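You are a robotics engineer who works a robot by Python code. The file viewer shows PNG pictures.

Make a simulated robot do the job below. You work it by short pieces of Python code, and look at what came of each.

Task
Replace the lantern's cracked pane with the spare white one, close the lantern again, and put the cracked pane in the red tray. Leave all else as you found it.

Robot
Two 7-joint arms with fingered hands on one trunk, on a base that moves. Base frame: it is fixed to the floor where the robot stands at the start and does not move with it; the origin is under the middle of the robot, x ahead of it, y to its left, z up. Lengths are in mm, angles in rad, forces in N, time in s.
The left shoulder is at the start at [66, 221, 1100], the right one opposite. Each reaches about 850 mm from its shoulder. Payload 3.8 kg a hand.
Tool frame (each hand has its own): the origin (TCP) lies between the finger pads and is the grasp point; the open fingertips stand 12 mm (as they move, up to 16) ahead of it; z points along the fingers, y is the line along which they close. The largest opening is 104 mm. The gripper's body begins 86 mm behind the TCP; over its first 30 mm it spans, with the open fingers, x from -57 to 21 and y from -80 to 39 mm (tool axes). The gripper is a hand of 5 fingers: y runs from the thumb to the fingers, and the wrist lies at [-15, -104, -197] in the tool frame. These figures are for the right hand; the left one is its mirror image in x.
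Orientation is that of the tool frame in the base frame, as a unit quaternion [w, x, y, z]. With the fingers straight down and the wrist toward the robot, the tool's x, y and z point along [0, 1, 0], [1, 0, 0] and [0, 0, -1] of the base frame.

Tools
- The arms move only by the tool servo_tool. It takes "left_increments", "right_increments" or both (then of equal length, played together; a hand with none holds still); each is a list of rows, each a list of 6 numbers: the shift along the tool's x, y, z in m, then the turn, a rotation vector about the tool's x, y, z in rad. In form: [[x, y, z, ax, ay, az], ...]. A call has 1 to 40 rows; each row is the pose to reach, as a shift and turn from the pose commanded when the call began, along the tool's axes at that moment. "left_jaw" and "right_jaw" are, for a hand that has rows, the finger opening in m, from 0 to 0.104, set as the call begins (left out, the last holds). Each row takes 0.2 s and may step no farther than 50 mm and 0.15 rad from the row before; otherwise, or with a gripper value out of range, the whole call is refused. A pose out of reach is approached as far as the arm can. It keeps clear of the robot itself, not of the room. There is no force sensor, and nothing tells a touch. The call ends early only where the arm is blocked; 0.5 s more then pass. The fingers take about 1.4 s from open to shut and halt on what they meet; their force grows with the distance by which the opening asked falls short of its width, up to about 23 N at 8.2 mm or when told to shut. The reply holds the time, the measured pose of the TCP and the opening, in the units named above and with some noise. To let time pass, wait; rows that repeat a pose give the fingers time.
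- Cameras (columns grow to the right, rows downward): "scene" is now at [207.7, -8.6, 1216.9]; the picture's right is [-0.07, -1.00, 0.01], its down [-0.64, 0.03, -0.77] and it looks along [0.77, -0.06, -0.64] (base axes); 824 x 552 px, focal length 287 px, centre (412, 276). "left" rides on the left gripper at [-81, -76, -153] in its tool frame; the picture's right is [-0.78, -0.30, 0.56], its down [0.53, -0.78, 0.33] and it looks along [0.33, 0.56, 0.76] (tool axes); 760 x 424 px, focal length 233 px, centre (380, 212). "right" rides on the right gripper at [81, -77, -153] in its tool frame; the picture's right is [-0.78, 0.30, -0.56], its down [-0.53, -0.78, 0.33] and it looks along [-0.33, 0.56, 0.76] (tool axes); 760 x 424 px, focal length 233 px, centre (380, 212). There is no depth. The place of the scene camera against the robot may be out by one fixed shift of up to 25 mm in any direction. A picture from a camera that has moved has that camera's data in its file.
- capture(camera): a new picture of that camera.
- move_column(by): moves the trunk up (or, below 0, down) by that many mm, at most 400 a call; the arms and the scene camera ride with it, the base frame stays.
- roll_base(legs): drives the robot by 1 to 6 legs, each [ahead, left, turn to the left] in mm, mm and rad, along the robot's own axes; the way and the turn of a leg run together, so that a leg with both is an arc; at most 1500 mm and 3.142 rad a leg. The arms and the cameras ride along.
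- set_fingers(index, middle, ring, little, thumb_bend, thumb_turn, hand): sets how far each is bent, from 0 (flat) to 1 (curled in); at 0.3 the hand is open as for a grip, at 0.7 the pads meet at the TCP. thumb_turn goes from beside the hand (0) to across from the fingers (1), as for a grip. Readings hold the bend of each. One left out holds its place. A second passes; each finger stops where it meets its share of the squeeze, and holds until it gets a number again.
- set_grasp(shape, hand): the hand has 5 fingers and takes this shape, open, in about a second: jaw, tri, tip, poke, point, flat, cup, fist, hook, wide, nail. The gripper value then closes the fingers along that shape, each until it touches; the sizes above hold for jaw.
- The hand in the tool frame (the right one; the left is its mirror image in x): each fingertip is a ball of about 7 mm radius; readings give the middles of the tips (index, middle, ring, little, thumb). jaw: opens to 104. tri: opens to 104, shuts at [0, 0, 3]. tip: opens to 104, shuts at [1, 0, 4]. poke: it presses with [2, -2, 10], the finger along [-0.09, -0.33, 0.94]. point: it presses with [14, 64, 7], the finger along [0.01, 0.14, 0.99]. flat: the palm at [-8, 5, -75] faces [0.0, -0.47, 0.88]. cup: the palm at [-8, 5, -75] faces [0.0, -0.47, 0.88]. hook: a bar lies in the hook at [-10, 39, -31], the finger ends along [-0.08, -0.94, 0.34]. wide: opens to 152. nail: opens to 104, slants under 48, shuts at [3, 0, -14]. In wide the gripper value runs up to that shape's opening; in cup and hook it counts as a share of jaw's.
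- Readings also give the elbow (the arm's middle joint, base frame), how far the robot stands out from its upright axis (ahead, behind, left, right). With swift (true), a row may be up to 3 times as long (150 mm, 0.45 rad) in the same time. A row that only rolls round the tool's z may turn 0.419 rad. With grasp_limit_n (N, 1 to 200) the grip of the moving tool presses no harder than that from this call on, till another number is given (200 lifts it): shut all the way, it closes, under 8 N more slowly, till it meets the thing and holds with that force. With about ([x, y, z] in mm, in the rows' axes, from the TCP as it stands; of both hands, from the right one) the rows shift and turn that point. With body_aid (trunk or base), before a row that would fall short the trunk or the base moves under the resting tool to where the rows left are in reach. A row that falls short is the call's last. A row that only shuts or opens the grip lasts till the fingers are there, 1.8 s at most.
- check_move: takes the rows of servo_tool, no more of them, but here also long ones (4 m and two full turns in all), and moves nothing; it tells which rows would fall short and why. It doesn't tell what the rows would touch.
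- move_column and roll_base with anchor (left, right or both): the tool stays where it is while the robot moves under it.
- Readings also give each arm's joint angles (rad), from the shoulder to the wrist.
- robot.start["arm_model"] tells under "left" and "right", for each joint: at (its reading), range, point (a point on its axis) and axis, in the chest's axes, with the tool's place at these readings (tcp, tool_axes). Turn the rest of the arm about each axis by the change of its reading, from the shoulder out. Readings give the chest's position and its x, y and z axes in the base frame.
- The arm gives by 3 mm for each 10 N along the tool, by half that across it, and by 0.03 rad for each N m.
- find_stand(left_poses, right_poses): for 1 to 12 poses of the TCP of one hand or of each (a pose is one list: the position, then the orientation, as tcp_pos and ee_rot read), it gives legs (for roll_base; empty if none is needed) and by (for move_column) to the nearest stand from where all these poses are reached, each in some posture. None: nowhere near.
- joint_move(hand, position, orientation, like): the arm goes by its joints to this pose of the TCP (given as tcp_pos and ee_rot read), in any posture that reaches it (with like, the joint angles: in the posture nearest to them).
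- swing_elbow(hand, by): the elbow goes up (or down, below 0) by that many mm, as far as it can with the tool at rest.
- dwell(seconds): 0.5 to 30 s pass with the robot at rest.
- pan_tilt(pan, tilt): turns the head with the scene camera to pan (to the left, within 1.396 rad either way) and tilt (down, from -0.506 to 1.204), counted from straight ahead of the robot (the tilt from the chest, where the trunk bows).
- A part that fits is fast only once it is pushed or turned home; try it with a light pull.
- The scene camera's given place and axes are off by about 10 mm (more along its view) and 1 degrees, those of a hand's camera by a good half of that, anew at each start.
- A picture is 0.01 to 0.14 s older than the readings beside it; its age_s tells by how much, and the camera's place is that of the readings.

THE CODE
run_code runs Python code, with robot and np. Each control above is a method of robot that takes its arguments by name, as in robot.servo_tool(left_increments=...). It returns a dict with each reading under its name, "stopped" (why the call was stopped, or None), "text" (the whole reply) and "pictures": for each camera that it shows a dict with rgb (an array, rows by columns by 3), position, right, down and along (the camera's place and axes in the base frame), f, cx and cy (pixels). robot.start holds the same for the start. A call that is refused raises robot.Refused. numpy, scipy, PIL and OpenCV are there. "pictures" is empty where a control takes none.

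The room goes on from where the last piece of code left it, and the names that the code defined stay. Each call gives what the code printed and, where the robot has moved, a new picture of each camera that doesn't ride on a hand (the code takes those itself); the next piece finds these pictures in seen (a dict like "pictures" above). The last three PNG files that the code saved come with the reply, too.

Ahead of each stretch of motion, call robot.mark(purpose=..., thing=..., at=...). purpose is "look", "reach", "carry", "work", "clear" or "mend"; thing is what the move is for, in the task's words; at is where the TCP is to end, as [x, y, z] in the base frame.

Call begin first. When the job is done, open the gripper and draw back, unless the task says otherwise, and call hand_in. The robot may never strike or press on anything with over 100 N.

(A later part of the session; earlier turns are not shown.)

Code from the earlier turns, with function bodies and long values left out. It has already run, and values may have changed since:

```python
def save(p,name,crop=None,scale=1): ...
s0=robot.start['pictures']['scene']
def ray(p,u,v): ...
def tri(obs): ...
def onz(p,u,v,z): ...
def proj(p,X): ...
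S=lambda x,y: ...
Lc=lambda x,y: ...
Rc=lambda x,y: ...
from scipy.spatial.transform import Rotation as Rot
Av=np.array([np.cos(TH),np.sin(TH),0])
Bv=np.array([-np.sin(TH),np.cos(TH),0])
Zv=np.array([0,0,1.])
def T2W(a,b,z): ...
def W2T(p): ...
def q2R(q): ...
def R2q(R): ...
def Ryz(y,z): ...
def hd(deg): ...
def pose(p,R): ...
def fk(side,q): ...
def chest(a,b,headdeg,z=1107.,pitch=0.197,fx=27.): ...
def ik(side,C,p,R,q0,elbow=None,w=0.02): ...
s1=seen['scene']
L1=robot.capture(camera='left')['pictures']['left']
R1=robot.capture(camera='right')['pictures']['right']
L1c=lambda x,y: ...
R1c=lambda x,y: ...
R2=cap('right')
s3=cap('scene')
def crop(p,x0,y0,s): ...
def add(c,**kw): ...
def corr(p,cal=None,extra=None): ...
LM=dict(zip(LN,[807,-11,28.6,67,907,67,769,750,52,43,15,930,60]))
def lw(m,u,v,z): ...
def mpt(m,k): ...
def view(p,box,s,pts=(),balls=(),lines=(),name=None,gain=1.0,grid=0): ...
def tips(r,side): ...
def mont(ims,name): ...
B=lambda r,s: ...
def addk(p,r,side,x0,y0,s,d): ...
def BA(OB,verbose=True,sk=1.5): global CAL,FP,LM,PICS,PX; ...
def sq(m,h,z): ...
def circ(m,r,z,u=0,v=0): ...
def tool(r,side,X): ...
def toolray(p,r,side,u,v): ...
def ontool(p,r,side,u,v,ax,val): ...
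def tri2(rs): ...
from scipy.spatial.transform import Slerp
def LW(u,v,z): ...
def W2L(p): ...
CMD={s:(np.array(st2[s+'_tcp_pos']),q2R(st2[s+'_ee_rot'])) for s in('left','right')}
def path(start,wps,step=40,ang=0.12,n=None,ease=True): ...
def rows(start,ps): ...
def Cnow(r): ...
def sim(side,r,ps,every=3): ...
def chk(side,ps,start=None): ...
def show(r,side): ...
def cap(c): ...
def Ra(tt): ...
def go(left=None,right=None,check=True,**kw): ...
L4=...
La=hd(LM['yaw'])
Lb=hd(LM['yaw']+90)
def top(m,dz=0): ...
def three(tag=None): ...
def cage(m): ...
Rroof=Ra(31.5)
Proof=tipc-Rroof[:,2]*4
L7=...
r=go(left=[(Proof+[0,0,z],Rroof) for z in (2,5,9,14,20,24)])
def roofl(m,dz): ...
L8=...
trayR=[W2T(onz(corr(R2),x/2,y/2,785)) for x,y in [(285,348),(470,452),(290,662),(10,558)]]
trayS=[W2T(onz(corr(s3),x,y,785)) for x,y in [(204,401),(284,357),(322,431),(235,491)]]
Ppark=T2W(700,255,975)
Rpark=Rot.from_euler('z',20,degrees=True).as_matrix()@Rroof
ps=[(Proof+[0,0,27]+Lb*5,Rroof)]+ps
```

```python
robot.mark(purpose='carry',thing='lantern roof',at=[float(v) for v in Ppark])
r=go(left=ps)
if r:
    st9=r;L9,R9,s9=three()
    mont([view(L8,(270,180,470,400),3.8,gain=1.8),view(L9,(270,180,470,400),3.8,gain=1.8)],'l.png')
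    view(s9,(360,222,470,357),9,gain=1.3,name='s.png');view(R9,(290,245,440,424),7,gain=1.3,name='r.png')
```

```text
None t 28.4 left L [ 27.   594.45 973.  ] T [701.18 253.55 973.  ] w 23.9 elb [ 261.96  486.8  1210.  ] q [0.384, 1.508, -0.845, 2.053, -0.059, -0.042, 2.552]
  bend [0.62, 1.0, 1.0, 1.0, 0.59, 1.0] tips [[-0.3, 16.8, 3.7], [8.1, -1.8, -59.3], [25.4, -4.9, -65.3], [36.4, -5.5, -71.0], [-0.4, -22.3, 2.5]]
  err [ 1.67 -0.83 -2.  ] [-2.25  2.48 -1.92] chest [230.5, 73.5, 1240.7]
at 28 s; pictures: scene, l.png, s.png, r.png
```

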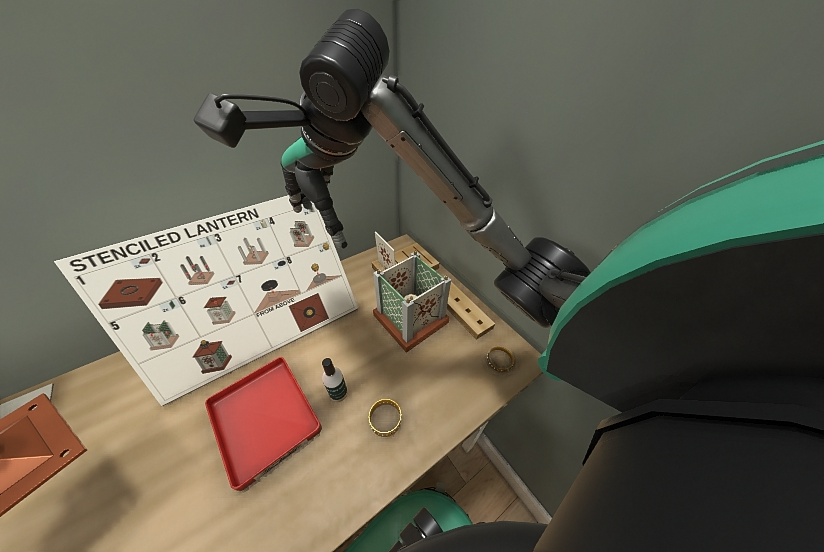

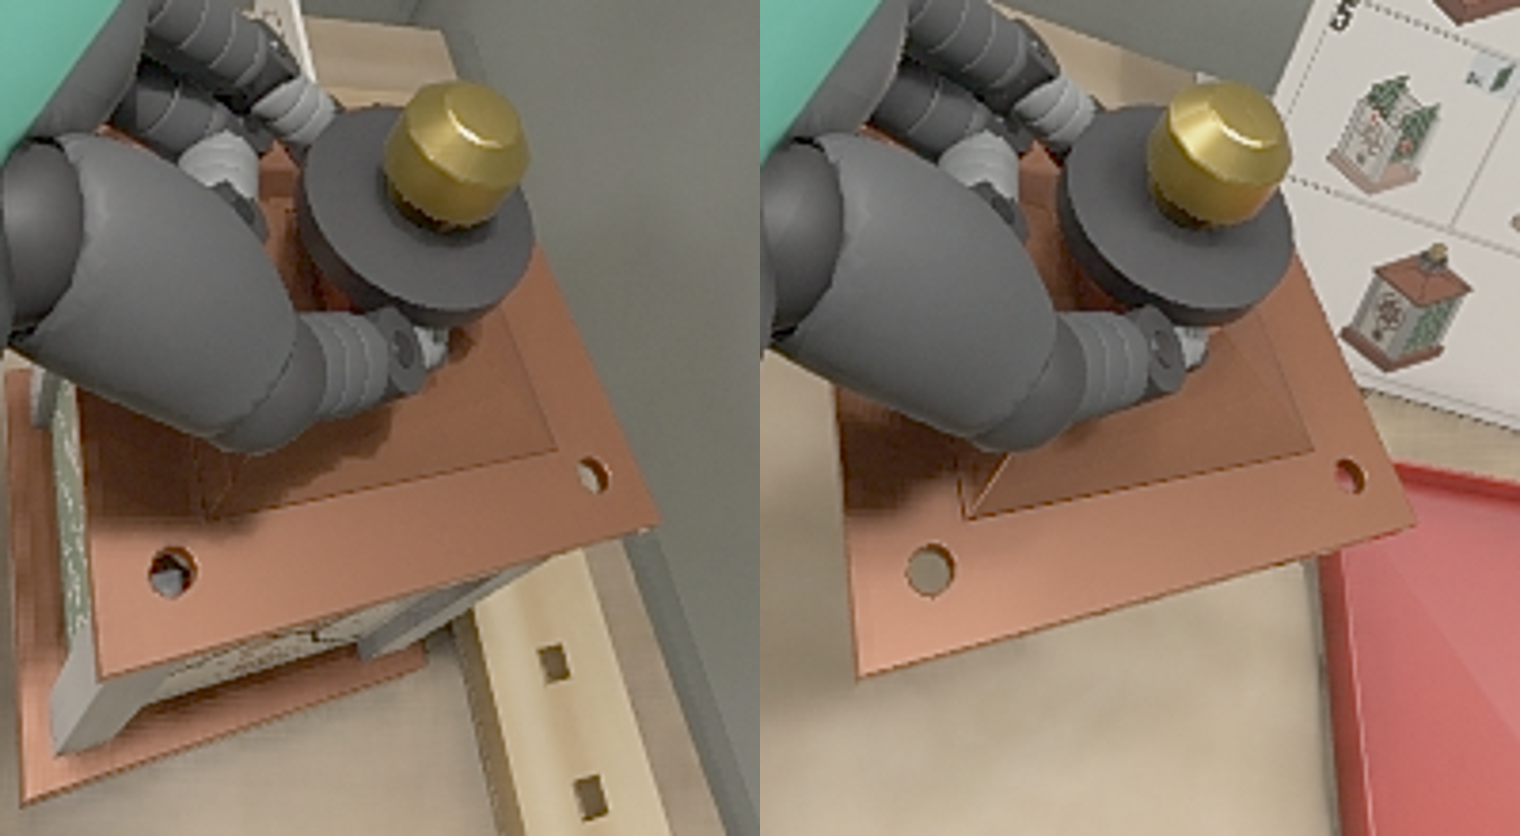

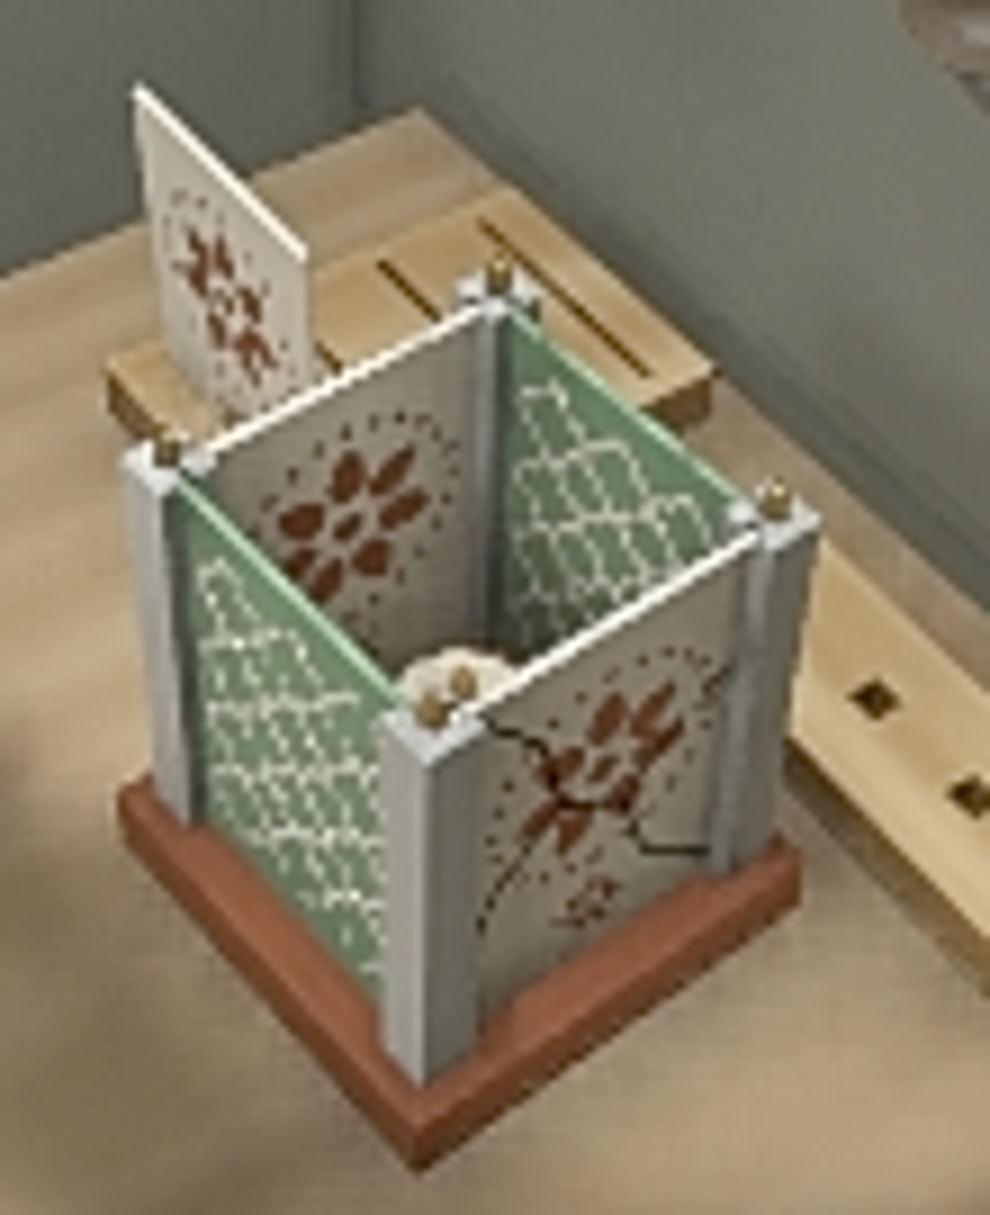

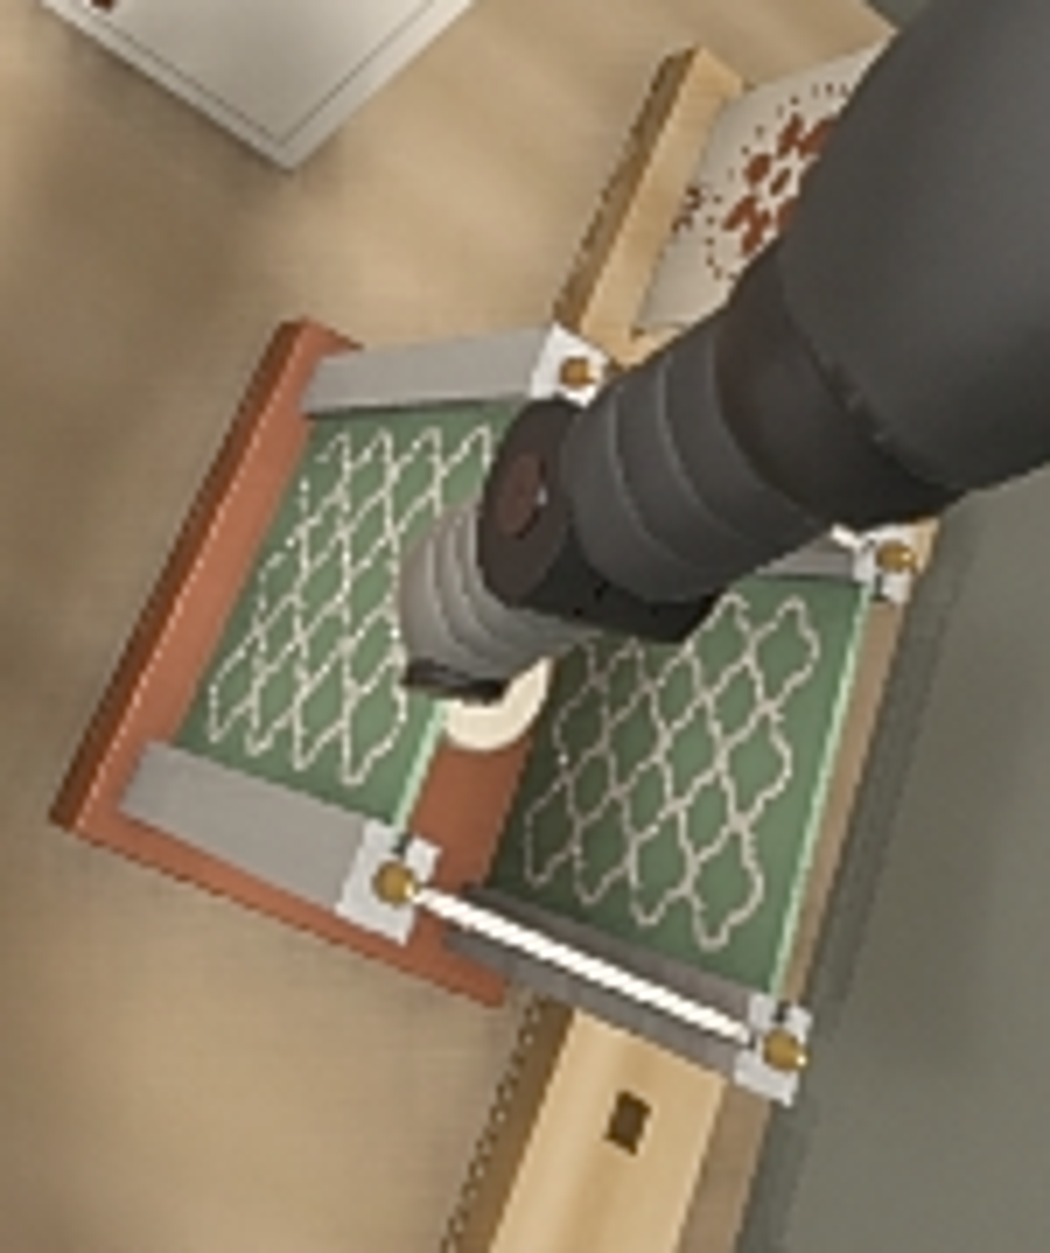

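```python
R9c=crop(R9,290,245,7);s9c=crop(s9,360,222,9)
def tri_c(*obs):
    X,e=tri([(corr(o[0]),o[1],o[2]) for o in obs]);return X,e
for k,a,b in [('post FL outer',(338,912),(427,765)),('post FR outer',(792,1104),(822,520)),('post BL outer',(553,323),(122,465)),('pane top L',(412,892),(478,708)),('pane top R',(748,1037),(752,535))]:
    X,e=tri_c(R9c(*a),s9c(*b));print(k,W2L(X),e)
Rin=Ryz(La,-Zv)
Ppre=LW(-50.3,0,942)
ps=path(CMD['right'],[(LW(-45,35,1010),Rin),(Ppre,Rin)],step=35)
sim('right',r,ps,2);print(chk('right',ps+[(LW(-50.3,0,897),Rin),(LW(-50.3,0,1045),Rin)]))
```

```text
post FL outer [-58.17  58.69 911.1 ] [0.38 0.38]
post FR outer [-58.73 -57.04 911.84] [0.12 0.12]
post BL outer [ 58.13  58.   909.  ] [0.49 0.49]
pane top L [-50.79  40.43 906.94] [1.68 1.68]
pane top R [-51.14 -42.46 910.41] [0.48 0.48]
0 0.0 [0.61, 0.66, -0.22, 2.26, 0.65, -1.91, 0.59] tcp [ 719. -201. 1090.] elb [ 466. -403. 1054.] wr [ 617. -226. 1288.]
2 0.0 [0.29, 0.73, 0.06, 2.38, 0.7, -1.83, 0.5] tcp [ 689. -255. 1062.] elb [ 400. -432. 1035.] wr [ 586. -278. 1260.]
4 0.0 [-0.01, 0.68, 0.3, 2.43, 0.69, -1.71, 0.36] tcp [ 668. -298. 1024.] elb [ 334. -433. 1016.] wr [ 565. -319. 1221.]
6 0.0 [-0.22, 0.6, 0.41, 2.4, 0.66, -1.54, 0.22] tcp [ 658. -330.  976.] elb [ 281. -421. 1005.] wr [ 555. -351. 1173.]
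8 0.0 [-0.29, 0.56, 0.42, 2.34, 0.64, -1.43, 0.15] tcp [ 660. -344.  942.] elb [ 261. -414. 1002.] wr [ 556. -366. 1139.]
every row is in reach
at 28 s; pictures: scene
```

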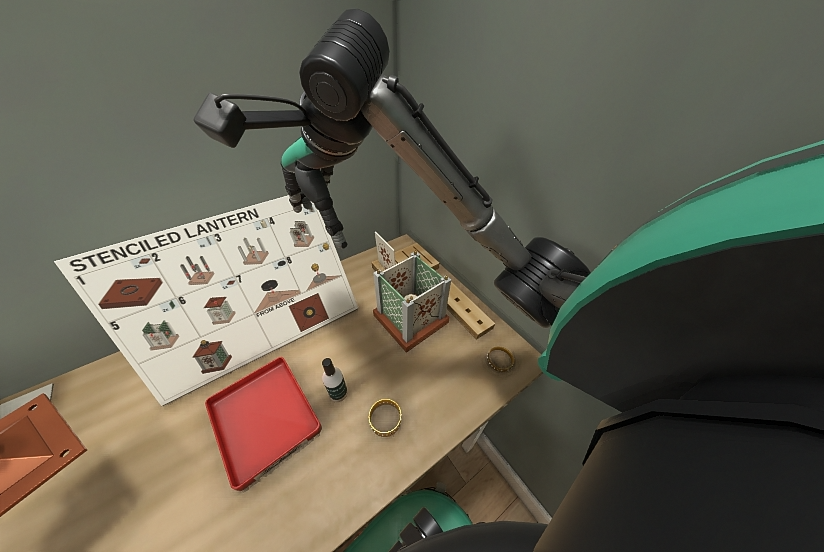

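```python
def planeof(p,a,b):
    c=corr(p);o,d1=ray(c,*a);_,d2=ray(c,*b);n=np.cross(d1,d2);n/=np.linalg.norm(n);return o,n
pl=[planeof(s0,(406,20),(407.5,170)),planeof(s3,(394.5,20),(398.5,225)),planeof(R2,(1150/2,428/2),(1500/2,327/2)),planeof(L4,(800/2,368/2),(890/2,258/2)),planeof(L1,(815/2,10/2),(885/2,160/2)),planeof(R1,(785/2,5/2),(708/2,135/2))]
M=np.array([n[:2] for o,n in pl]);b=np.array([n@o-n[2]*900 for o,n in pl]);xy=np.linalg.lstsq(M,b,rcond=None)[0];print('corner',W2T([*xy,900]),M@xy-b)
print('baseboard foot',[W2T(onz(corr(s1),u,v,0)) for u,v in [(482,226),(560,364)]])
# elbow housing size from the scene picture
e=np.array(st9['right_elbow']);view(s9,(470,200,620,350),6,balls=[(e,75)],name='s.png',gain=1.6)
```

```text
corner [1071.89 -549.95  900.  ] [ 0.36 -3.57 -3.91  0.7  -2.52  2.66]
baseboard foot [array([ 464.74, -529.  ,    0.  ]), array([-163.04, -527.07,    0.  ])]
at 28 s; pictures: s.png
```

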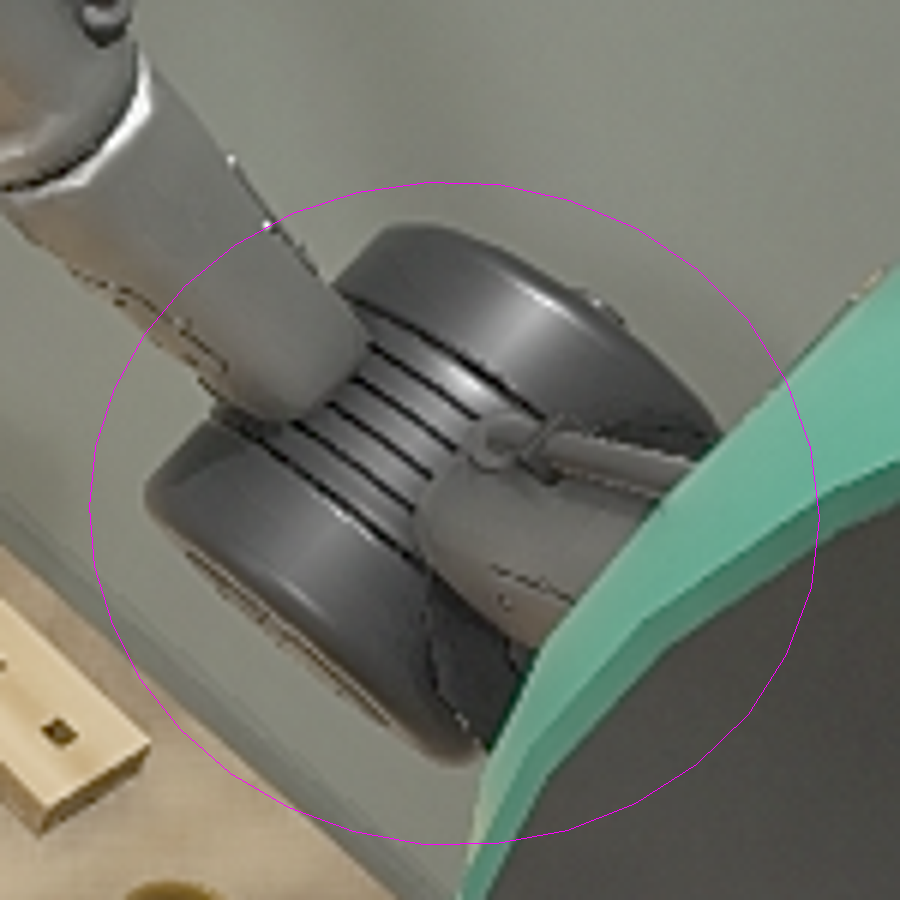

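```python
robot.mark(purpose='reach',thing='cracked pane',at=[float(v) for v in LW(-50.3,0,897)])
r=robot.set_grasp(shape='tri',hand='right');show(r,'right')
ps=path(CMD['right'],[(LW(-38,60,1040),Rin)],step=35)
r=go(right=ps,right_jaw=0.040)
if r:
    st10=r;R10=cap('right');s10=cap('scene');save(R10,'r.png',scale=2)
```

```text
None t 29.3 right L [  28.38  155.67 1095.2 ] T [ 728.87 -184.36 1095.2 ] w 102.2 elb [ 481.19 -389.3  1056.  ] q [0.681, 0.62, -0.288, 2.215, 0.625, -1.92, 0.606]
  bend [0.31, 0.3, 0.93, 0.93, 0.3, 0.97] tips [[9.0, 57.6, 2.6], [-9.6, 59.1, 4.1], [-24.8, -6.6, -52.1], [-37.9, -9.4, -57.5], [0.0, -58.8, 2.0]]
  err [-0.1  0.2  0. ] [0. 0. 0.] chest [230.5, 73.5, 1240.7]
clock: 31.0
left_tcp_pos: [533.1, 520.6, 972.4]
left_ee_rot: [0.455, 0.314, 0.814, -0.177]
left_width: 23.7
left_shape: tip
left_bend: [0.62, 1.0, 1.0, 1.0, 0.59, 1.0]
left_fingertips: [[-0.3, 16.8, 3.7], [8.1, -1.8, -59.3], [25.4, -4.9, -65.3], [36.4, -5.5, -71.0], [-0.2, -21.7, 3.1]]
left_joint angles: [0.4, 1.51, -0.86, 2.058, -0.047, -0.045, 2.543]
left_elbow: [36.5, 551.6, 1210.0]
right_tcp_pos: [728.1, 41.4, 1050.4]
right_ee_rot: [0.0, 0.51, 0.86, 0.002]
right_width: 32.4
right_shape: tri
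right_bend: [0.62, 0.62, 0.97, 0.98, 0.6, 1.0]
right_fingertips: [[8.3, 19.1, 2.1], [-9.4, 18.7, 1.4], [-24.9, -7.1, -58.0], [-36.5, -6.9, -64.3], [1.7, -14.2, 0.0]]
right_joint angles: [0.161, 0.918, 0.103, 2.414, 0.81, -1.67, 0.607]
right_elbow: [534.6, -275.7, 1066.3]
right joints allow a turn about the tool's z of: [0.698, -3.84]
trunk travel left (down, up): [-311.0, 145.0]
robot x, y, heading: [244.1, 74.4, 0.529]
stands out: [509.0, 390.0, 578.0, 535.0]
chest position: [231.1, 73.8, 1239.6]
chest axes: [[0.863, 0.5018, -0.0575], [-0.5027, 0.8645, -0.0003], [0.0496, 0.0292, 0.9983]]
head pan, tilt: [-0.721, 0.757]
stopped in row 6 (right hand): the arm was blocked; the commanded pose is now the measured one
stopped in row 6 (right hand): the arm was blocked; the commanded pose is now the measured one t 31.0 right L [ -25.48   78.85 1050.4 ] T [ 679.71 -264.27 1050.4 ] w 32.4 elb [ 372.13 -472.57 1066.3 ] q [0.161, 0.918, 0.103, 2.414, 0.81, -1.67, 0.607]
  bend [0.62, 0.62, 0.97, 0.98, 0.6, 1.0] tips [[8.3, 19.1, 2.1], [-9.4, 18.7, 1.4], [-24.9, -7.1, -58.0], [-36.5, -6.9, -64.3], [1.7, -14.2, 0.0]]
  err [0. 0. 0.] [0. 0. 0.] chest [231.1, 73.8, 1239.6]
at 31 s; pictures: scene, r.png
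```

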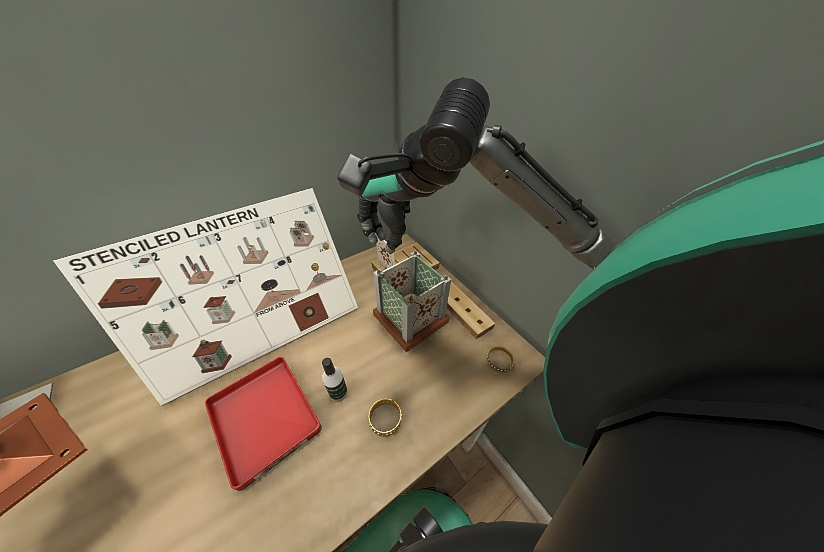

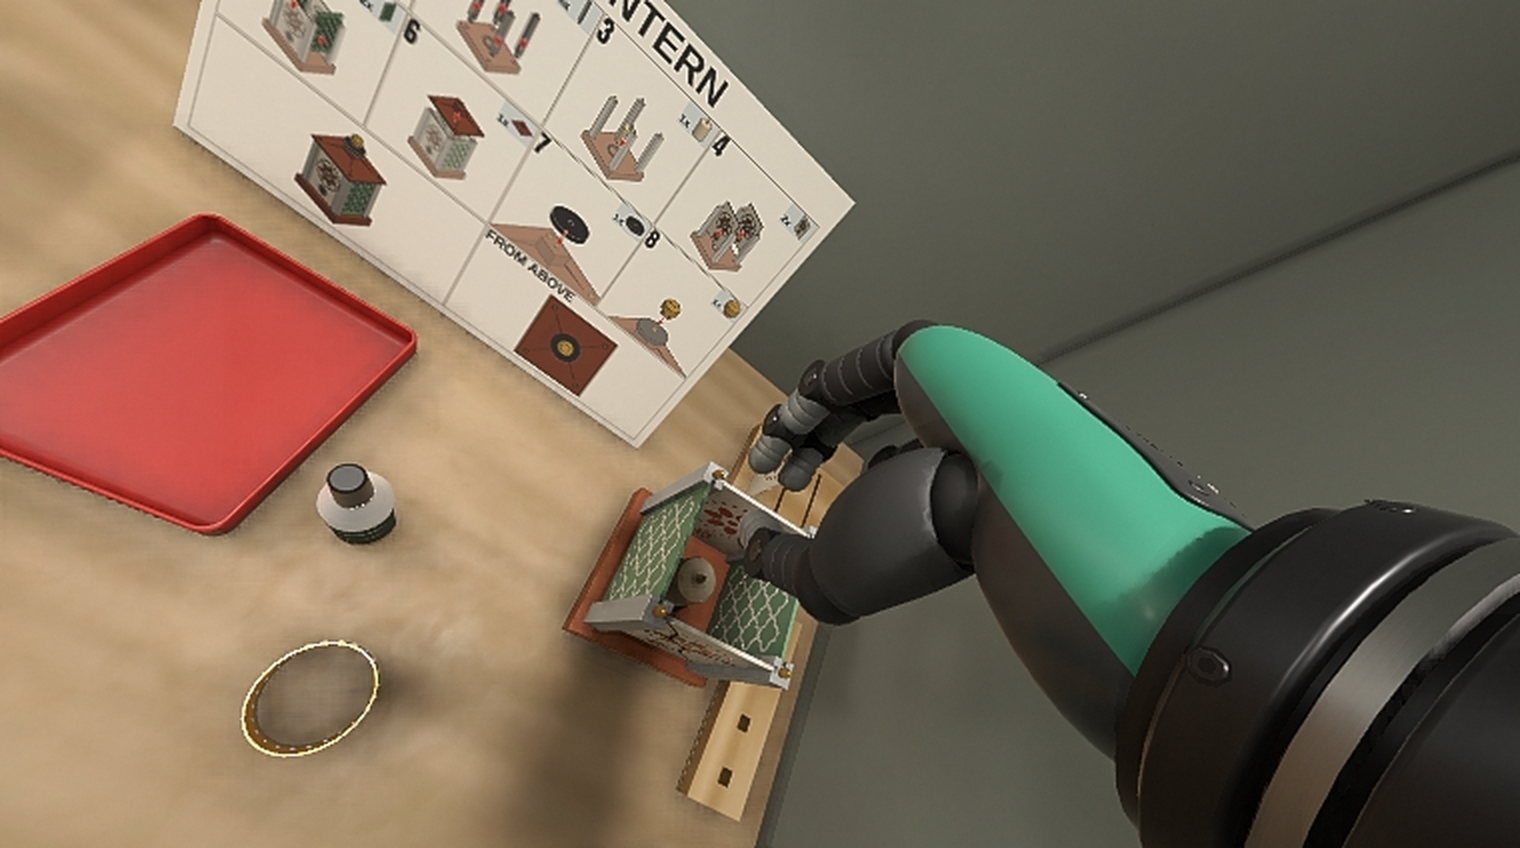

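```python
def worst(C,p,R):
    sh=C[0]+C[1]@np.array([39.6,-221.1,0.2]);w=p+R@np.array([-15,-104,-197.]);d=np.linalg.norm(w-sh);a=(293.5**2-329.3**2+d*d)/(2*d);rad=np.sqrt(max(293.5**2-a*a,0));n=(w-sh)/d
    c=sh+n*a;return round(d),round(c@Bv-rad*np.sqrt(1-(n@Bv)**2))
sp_far,sp_near=FP['far'],FP['near'];spc=(sp_far+sp_near)/2;spd=(sp_far-sp_near);spd[2]=0;spd/=np.linalg.norm(spd);print(W2T(spc),np.degrees(np.arctan2(spd[1],spd[0])))
Rsp=Ryz(np.cross(spd,Zv),-Zv)
Rmid=Slerp([0,1],Rot.from_matrix([Rin,Rsp]))(0.5).as_matrix()
for dB in (0,80,100,120):
    C=(Cnow(r)[0]+Bv*dB-Av*3,Cnow(r)[1])
    print(dB,[worst(C,p,R) for p,R in [(LW(-50.3,0,897),Rin),(LW(-50.3,0,1040),Rin),(LW(30,0,1045),Rmid),(LW(60,0,1045),Rsp),(spc+[0,0,150],Rsp),(spc-[0,0,13],Rsp)]])
```

```text
[ 868.11 -369.33  889.58] 24.054961186429136
0 [(319, -538), (285, -537), (357, -512), (457, -451), (555, -395), (579, -369)]
80 [(357, -458), (327, -452), (373, -449), (462, -402), (564, -341), (587, -314)]
100 [(368, -437), (339, -431), (379, -431), (465, -387), (568, -326), (591, -297)]
120 [(381, -417), (353, -410), (387, -413), (469, -372), (572, -309), (595, -279)]
at 31 s; pictures: none, as the robot has not moved
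```

```python
robot.mark(purpose='mend',thing='right elbow clear of the wall',at=[float(v) for v in np.array(r['right_tcp_pos'])+100*Bv])
r=robot.roll_base(legs=[[7,100,0]])
print(r['stopped']);x,y,h=r['robot x, y, heading'];print(W2T([x,y,0]),h,W2T(r['chest position']))
for s in('left','right'):
    CMD[s]=(np.array(r[s+'_tcp_pos']),q2R(r[s+'_ee_rot']));show(r,s)
st11=r;L11,R11,s11=three()
mont([view(L7,(270,180,470,400),3.8,gain=1.8),view(L11,(270,180,470,400),3.8,gain=1.8)],'l.png')
def cage2(m):
    z=m['zr']-4
    o=[sq(m,m['hb'],m['z0']),sq(m,m['hb'],m['zb']),sq(m,58.2,z)]
    return o
mont([view(s11,(385,215,500,345),6,gain=1.3,lines=cage2(LM)),view(R11,(290,245,440,424),4.5,gain=1.3,lines=cage2(LM))],'s.png')
```

```text
None
[250.27  71.23   0.  ] 0.529 [ 236.48   68.94 1238.7 ]
None t 33.2 left L [ 27.58 693.3  972.8 ] T [695.83 352.26 972.8 ] w 23.7 elb [ 253.44  586.51 1202.8 ] q [0.4, 1.51, -0.859, 2.058, -0.047, -0.045, 2.543]
  bend [0.62, 1.0, 1.0, 1.0, 0.59, 1.0] tips [[-0.3, 16.8, 3.7], [8.1, -1.8, -59.3], [25.4, -4.9, -65.3], [36.4, -5.5, -71.0], [-0.2, -21.7, 3.1]]
  err [0. 0. 0.] [0. 0. 0.] chest [186.6, 160.8, 1238.7]
None t 33.2 right L [ -22.07  178.57 1049.2 ] T [ 677.14 -164.52 1049.2 ] w 38.3 elb [ 367.29 -373.   1066.6 ] q [0.162, 0.918, 0.101, 2.414, 0.81, -1.67, 0.607]
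  bend [0.55, 0.55, 0.95, 0.96, 0.55, 1.0] tips [[9.2, 26.5, 3.7], [-9.2, 26.3, 4.6], [-24.9, -7.3, -55.5], [-35.6, -7.6, -60.5], [0.5, -27.5, 3.3]]
  err [0. 0. 0.] [0. 0. 0.] chest [186.6, 160.8, 1238.7]
at 33 s; pictures: scene, l.png, s.png
```

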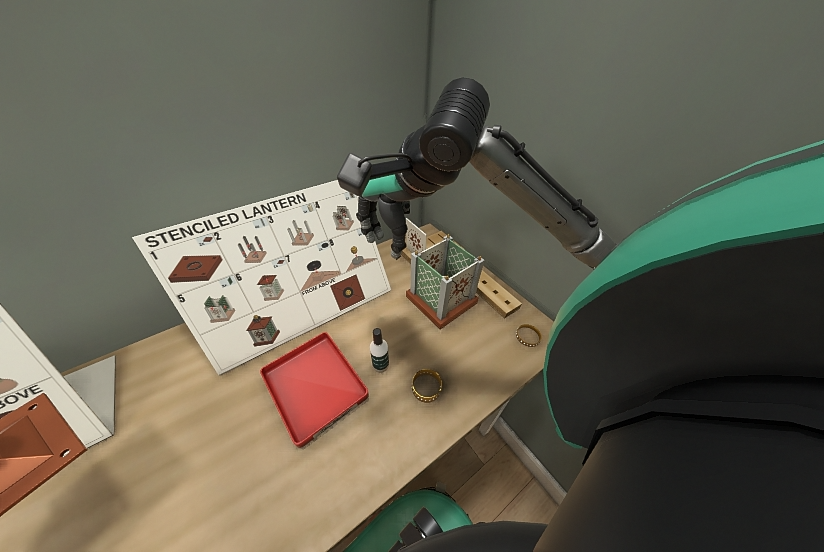

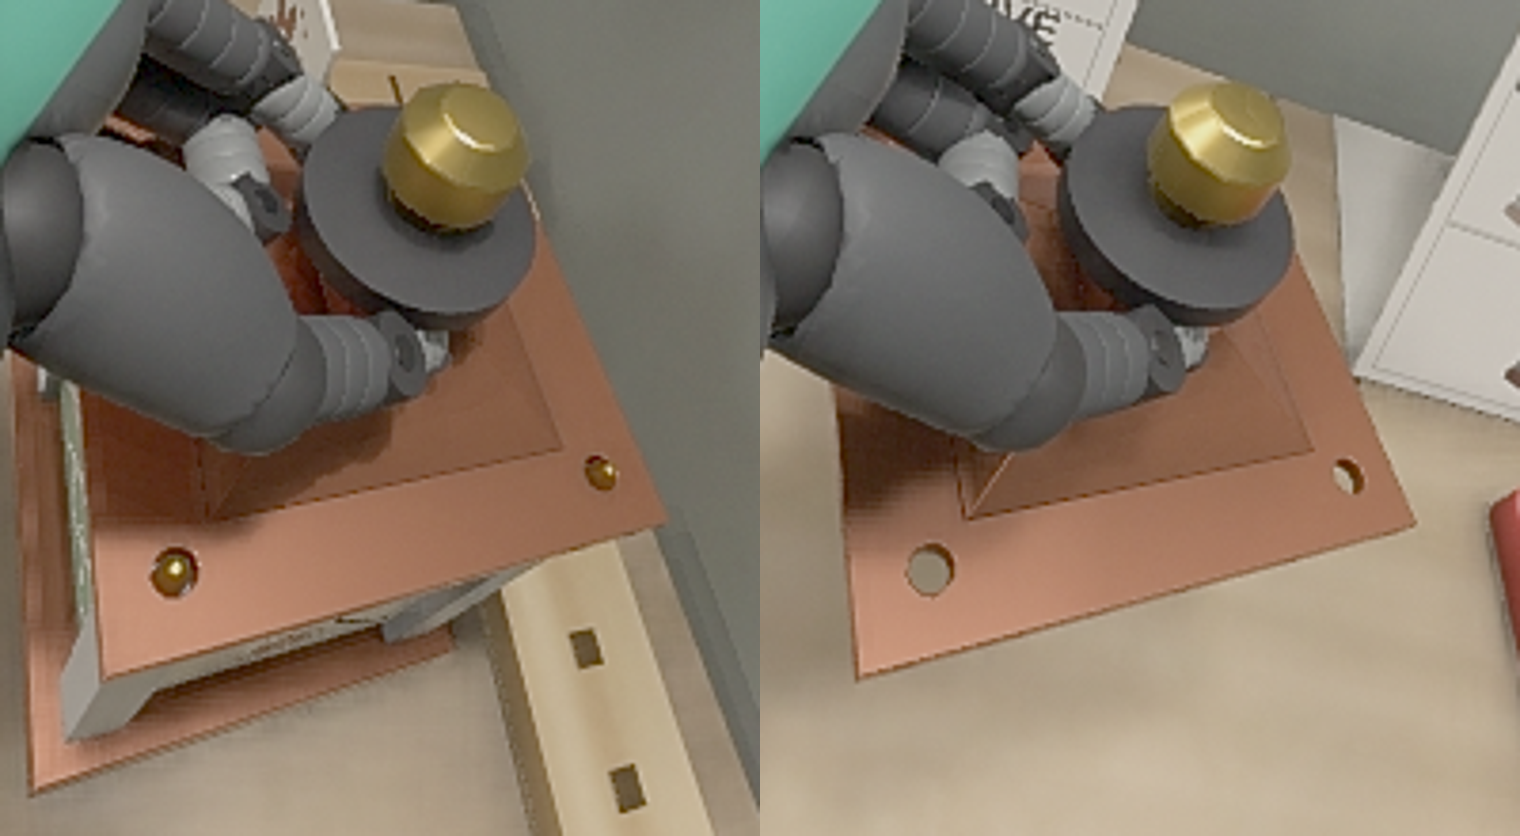

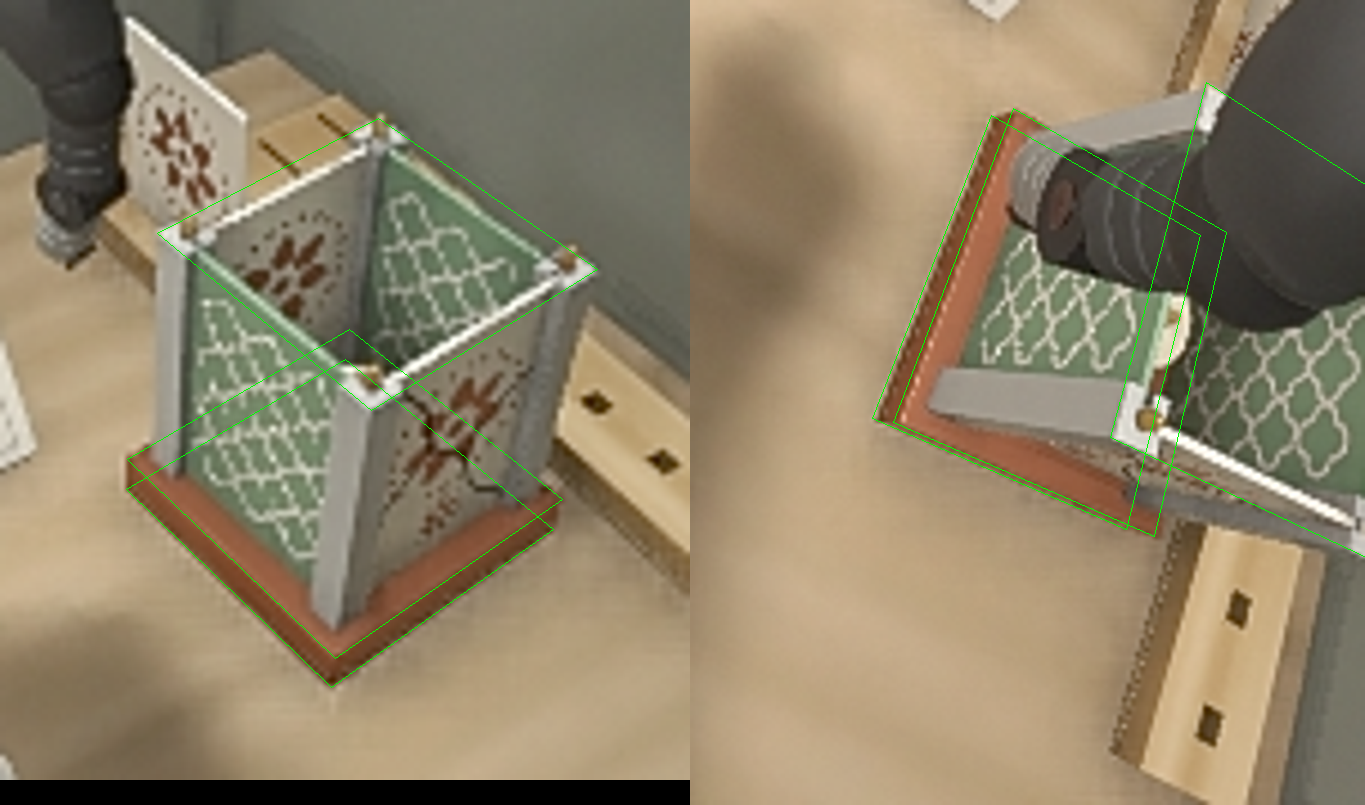

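```python
robot.mark(purpose='reach',thing='cracked pane',at=[float(v) for v in LW(-50.3,0,897)])
Ppre=LW(-50,0,935)
ps=path(CMD['right'],[(LW(-46,40,985),Rin),(Ppre,Rin)],step=35)
r=go(right=ps,right_jaw=0.028)
if r:
    st12=r;R12=cap('right');s12=cap('scene')
    view(R12,(260,170,480,400),5.5,gain=1.5,lines=cage2(LM),balls=[B(r,'right')[i] for i in (0,1,4)],name='r.png')
    view(s12,(385,195,500,335),8,gain=1.3,lines=cage2(LM),balls=[B(r,'right')[i] for i in (0,1,4)],name='s.png')
```

```text
None t 35.3 right L [-51.87  -1.22 937.  ] T [ 658.17 -345.77  937.  ] w 26.5 elb [ 245.77 -343.77 1027.2 ] q [-0.377, 0.644, 0.661, 2.126, 0.885, -1.321, -0.065]
  bend [0.59, 0.59, 0.95, 0.96, 0.6, 1.0] tips [[8.6, 21.4, 3.8], [-9.2, 20.8, 4.6], [-24.9, -7.4, -56.0], [-37.3, -7.9, -60.6], [0.1, -22.1, 3.9]]
  err [-1.08 -1.95  2.  ] [ 1.03  1.71 -0.73] chest [186.3, 162.6, 1240.0]
at 35 s; pictures: scene, r.png, s.png
```

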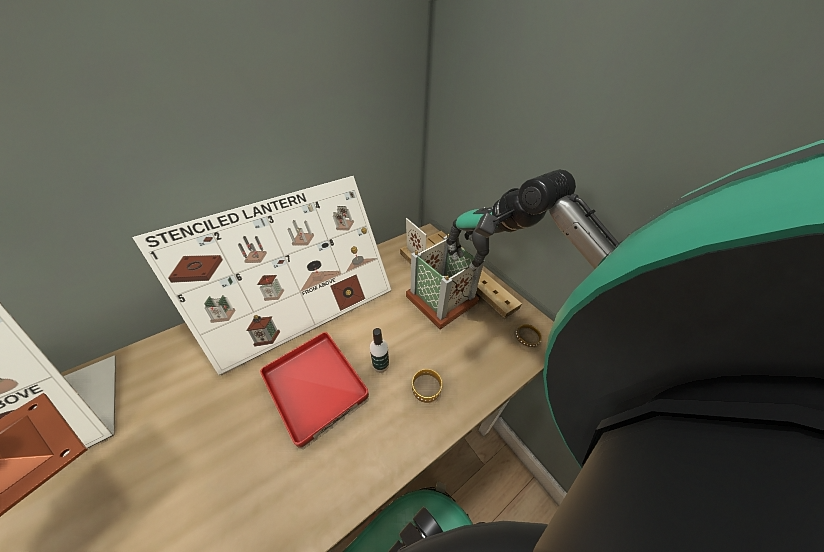

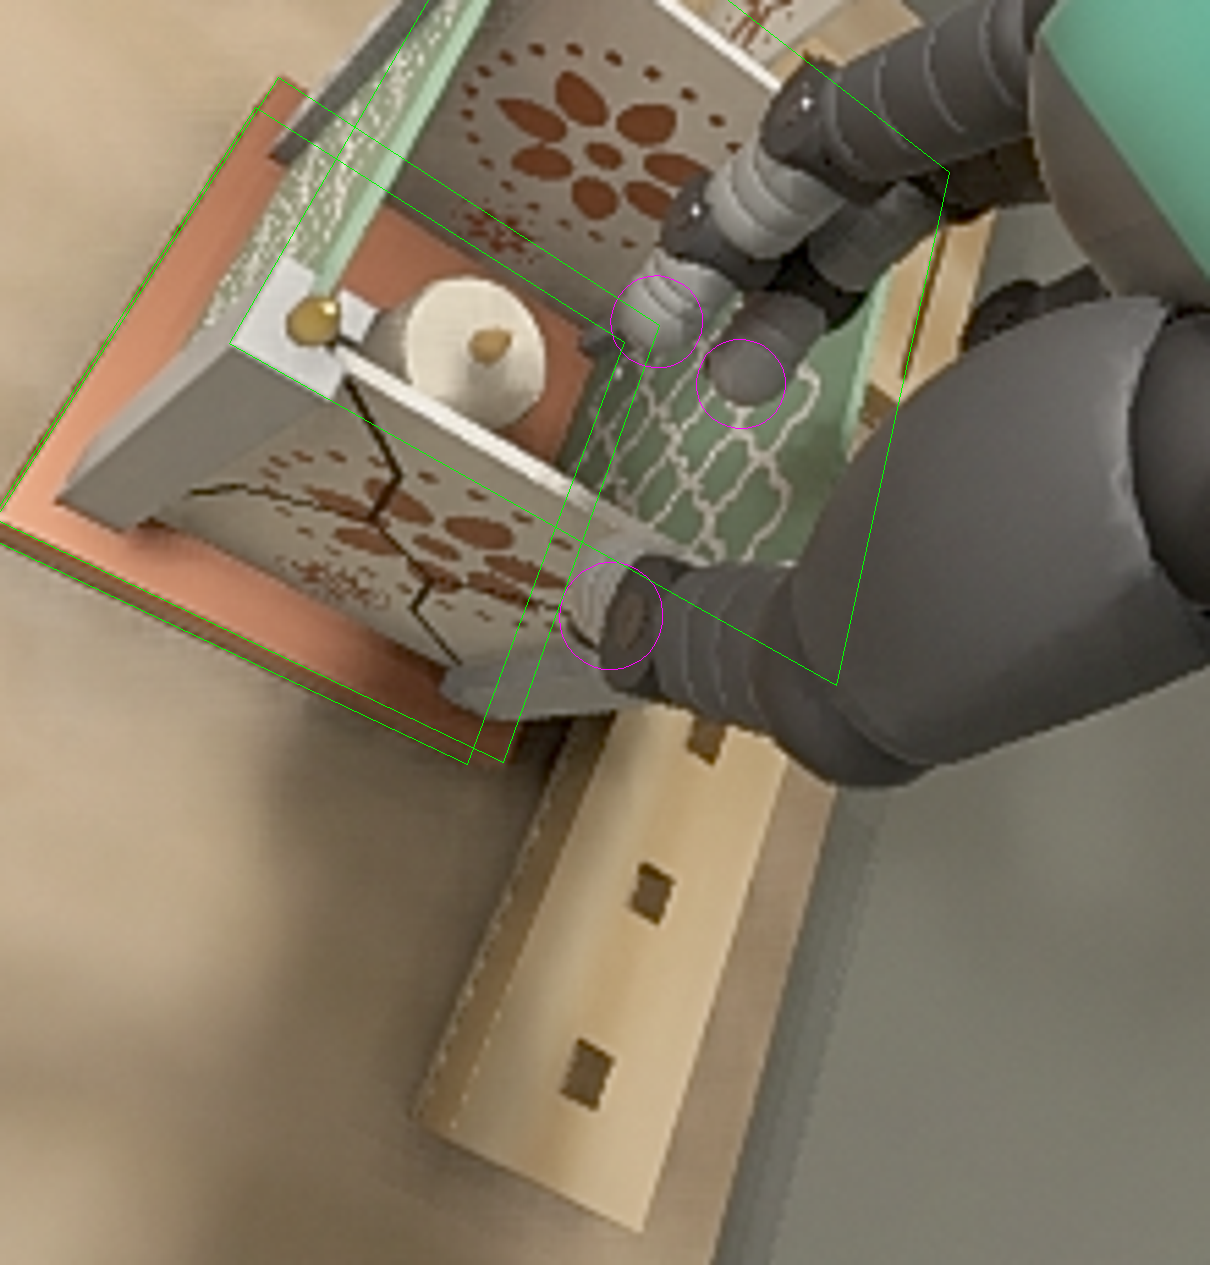

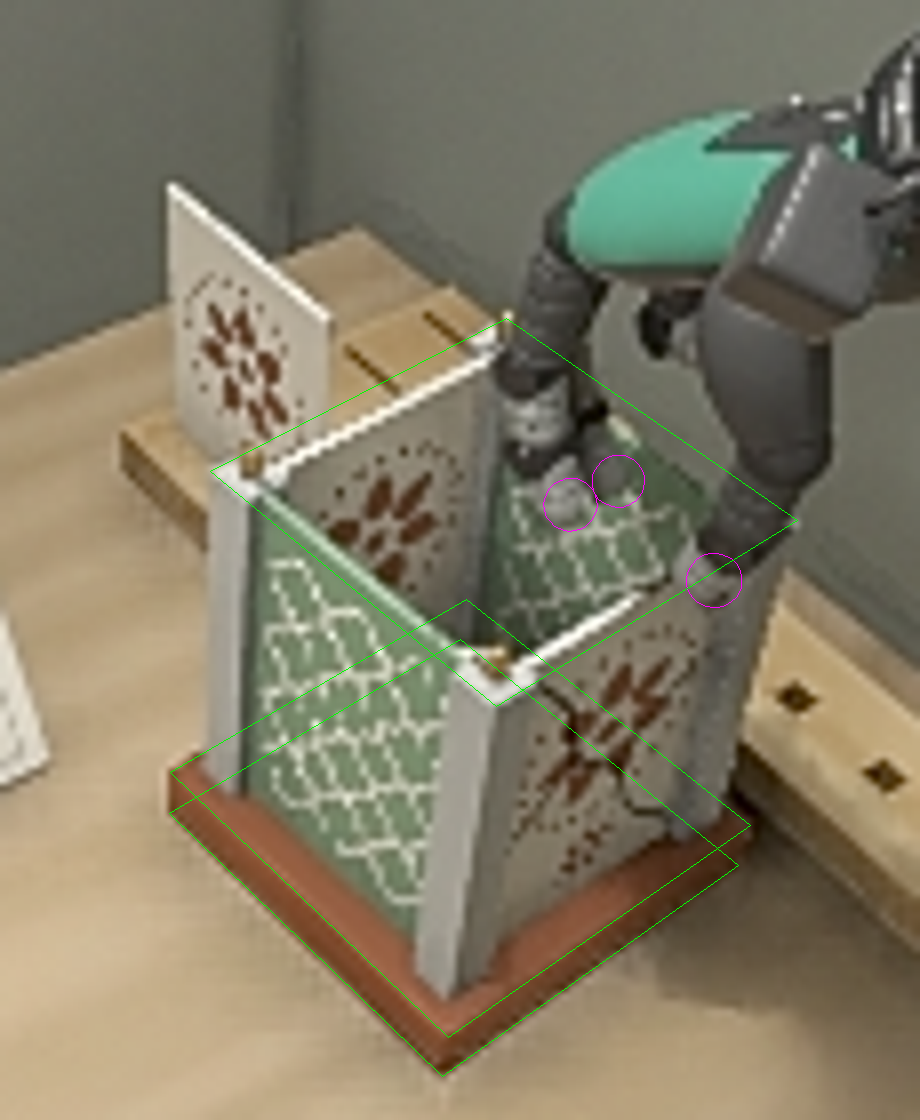

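```python
c=crop(R12,260,170,5.5)
for xy in [(352,352),(345,366),(620,516),(612,530)]: 
    o=c(*xy);print(W2L(onz(corr(R12),o[1],o[2],910.3)))
def rebase(r,side): CMD[side]=(np.array(r[side+'_tcp_pos']),CMD[side][1])
rebase(r,'right')
Pg=LW(-50.2,0,897)
r=go(right=[(LW(-50.2,0,z),Rin) for z in (926,911,901,897)])
st13=r;R13=cap('right')
r=go(right=[CMD['right']],right_jaw=0.0,grasp_limit_n=12)
st14=r;R14=cap('right');s14=cap('scene')
mont([view(R13,(240,170,430,340),4,gain=1.5,lines=cage2(LM)),view(R14,(240,170,430,340),4,gain=1.5,lines=cage2(LM))],'r.png')
view(s14,(385,195,500,335),8,gain=1.3,lines=cage2(LM),name='s.png')
```

```text
[-49.61  42.05 910.3 ]
[-52.09  42.03 910.3 ]
[-50.82  -8.98 910.3 ]
[-53.58  -8.44 910.3 ]
None t 36.4 right L [-48.59   1.34 894.4 ] T [ 661.29 -343.02  894.4 ] w 26.5 elb [ 241.51 -329.96 1019.9 ] q [-0.389, 0.602, 0.59, 2.066, 0.833, -1.222, -0.101]
  bend [0.59, 0.59, 0.95, 0.96, 0.6, 1.0] tips [[8.6, 21.4, 3.8], [-9.2, 20.8, 4.6], [-24.9, -7.4, -56.0], [-37.3, -7.9, -60.6], [0.1, -22.1, 3.9]]
  err [ 0.79  1.94 -2.6 ] [ 1.03  1.71 -0.73] chest [186.4, 162.6, 1240.0]
None t 37.9 right L [-48.81   1.35 894.5 ] T [ 661.07 -343.03  894.5 ] w 0.0 elb [ 236.91 -331.38 1017.4 ] q [-0.391, 0.602, 0.59, 2.066, 0.831, -1.222, -0.099]
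  bend [0.7, 0.71, 0.97, 0.98, 0.69, 1.0] tips [[9.0, 5.3, 3.5], [-9.0, 5.2, 3.4], [-24.8, -6.5, -57.5], [-36.3, -7.4, -63.6], [0.4, -8.0, 3.2]]
  err [ 0.59  1.84 -2.5 ] [ 1.03  1.71 -3.48] chest [186.3, 162.5, 1240.0]
at 38 s; pictures: scene, r.png, s.png
```

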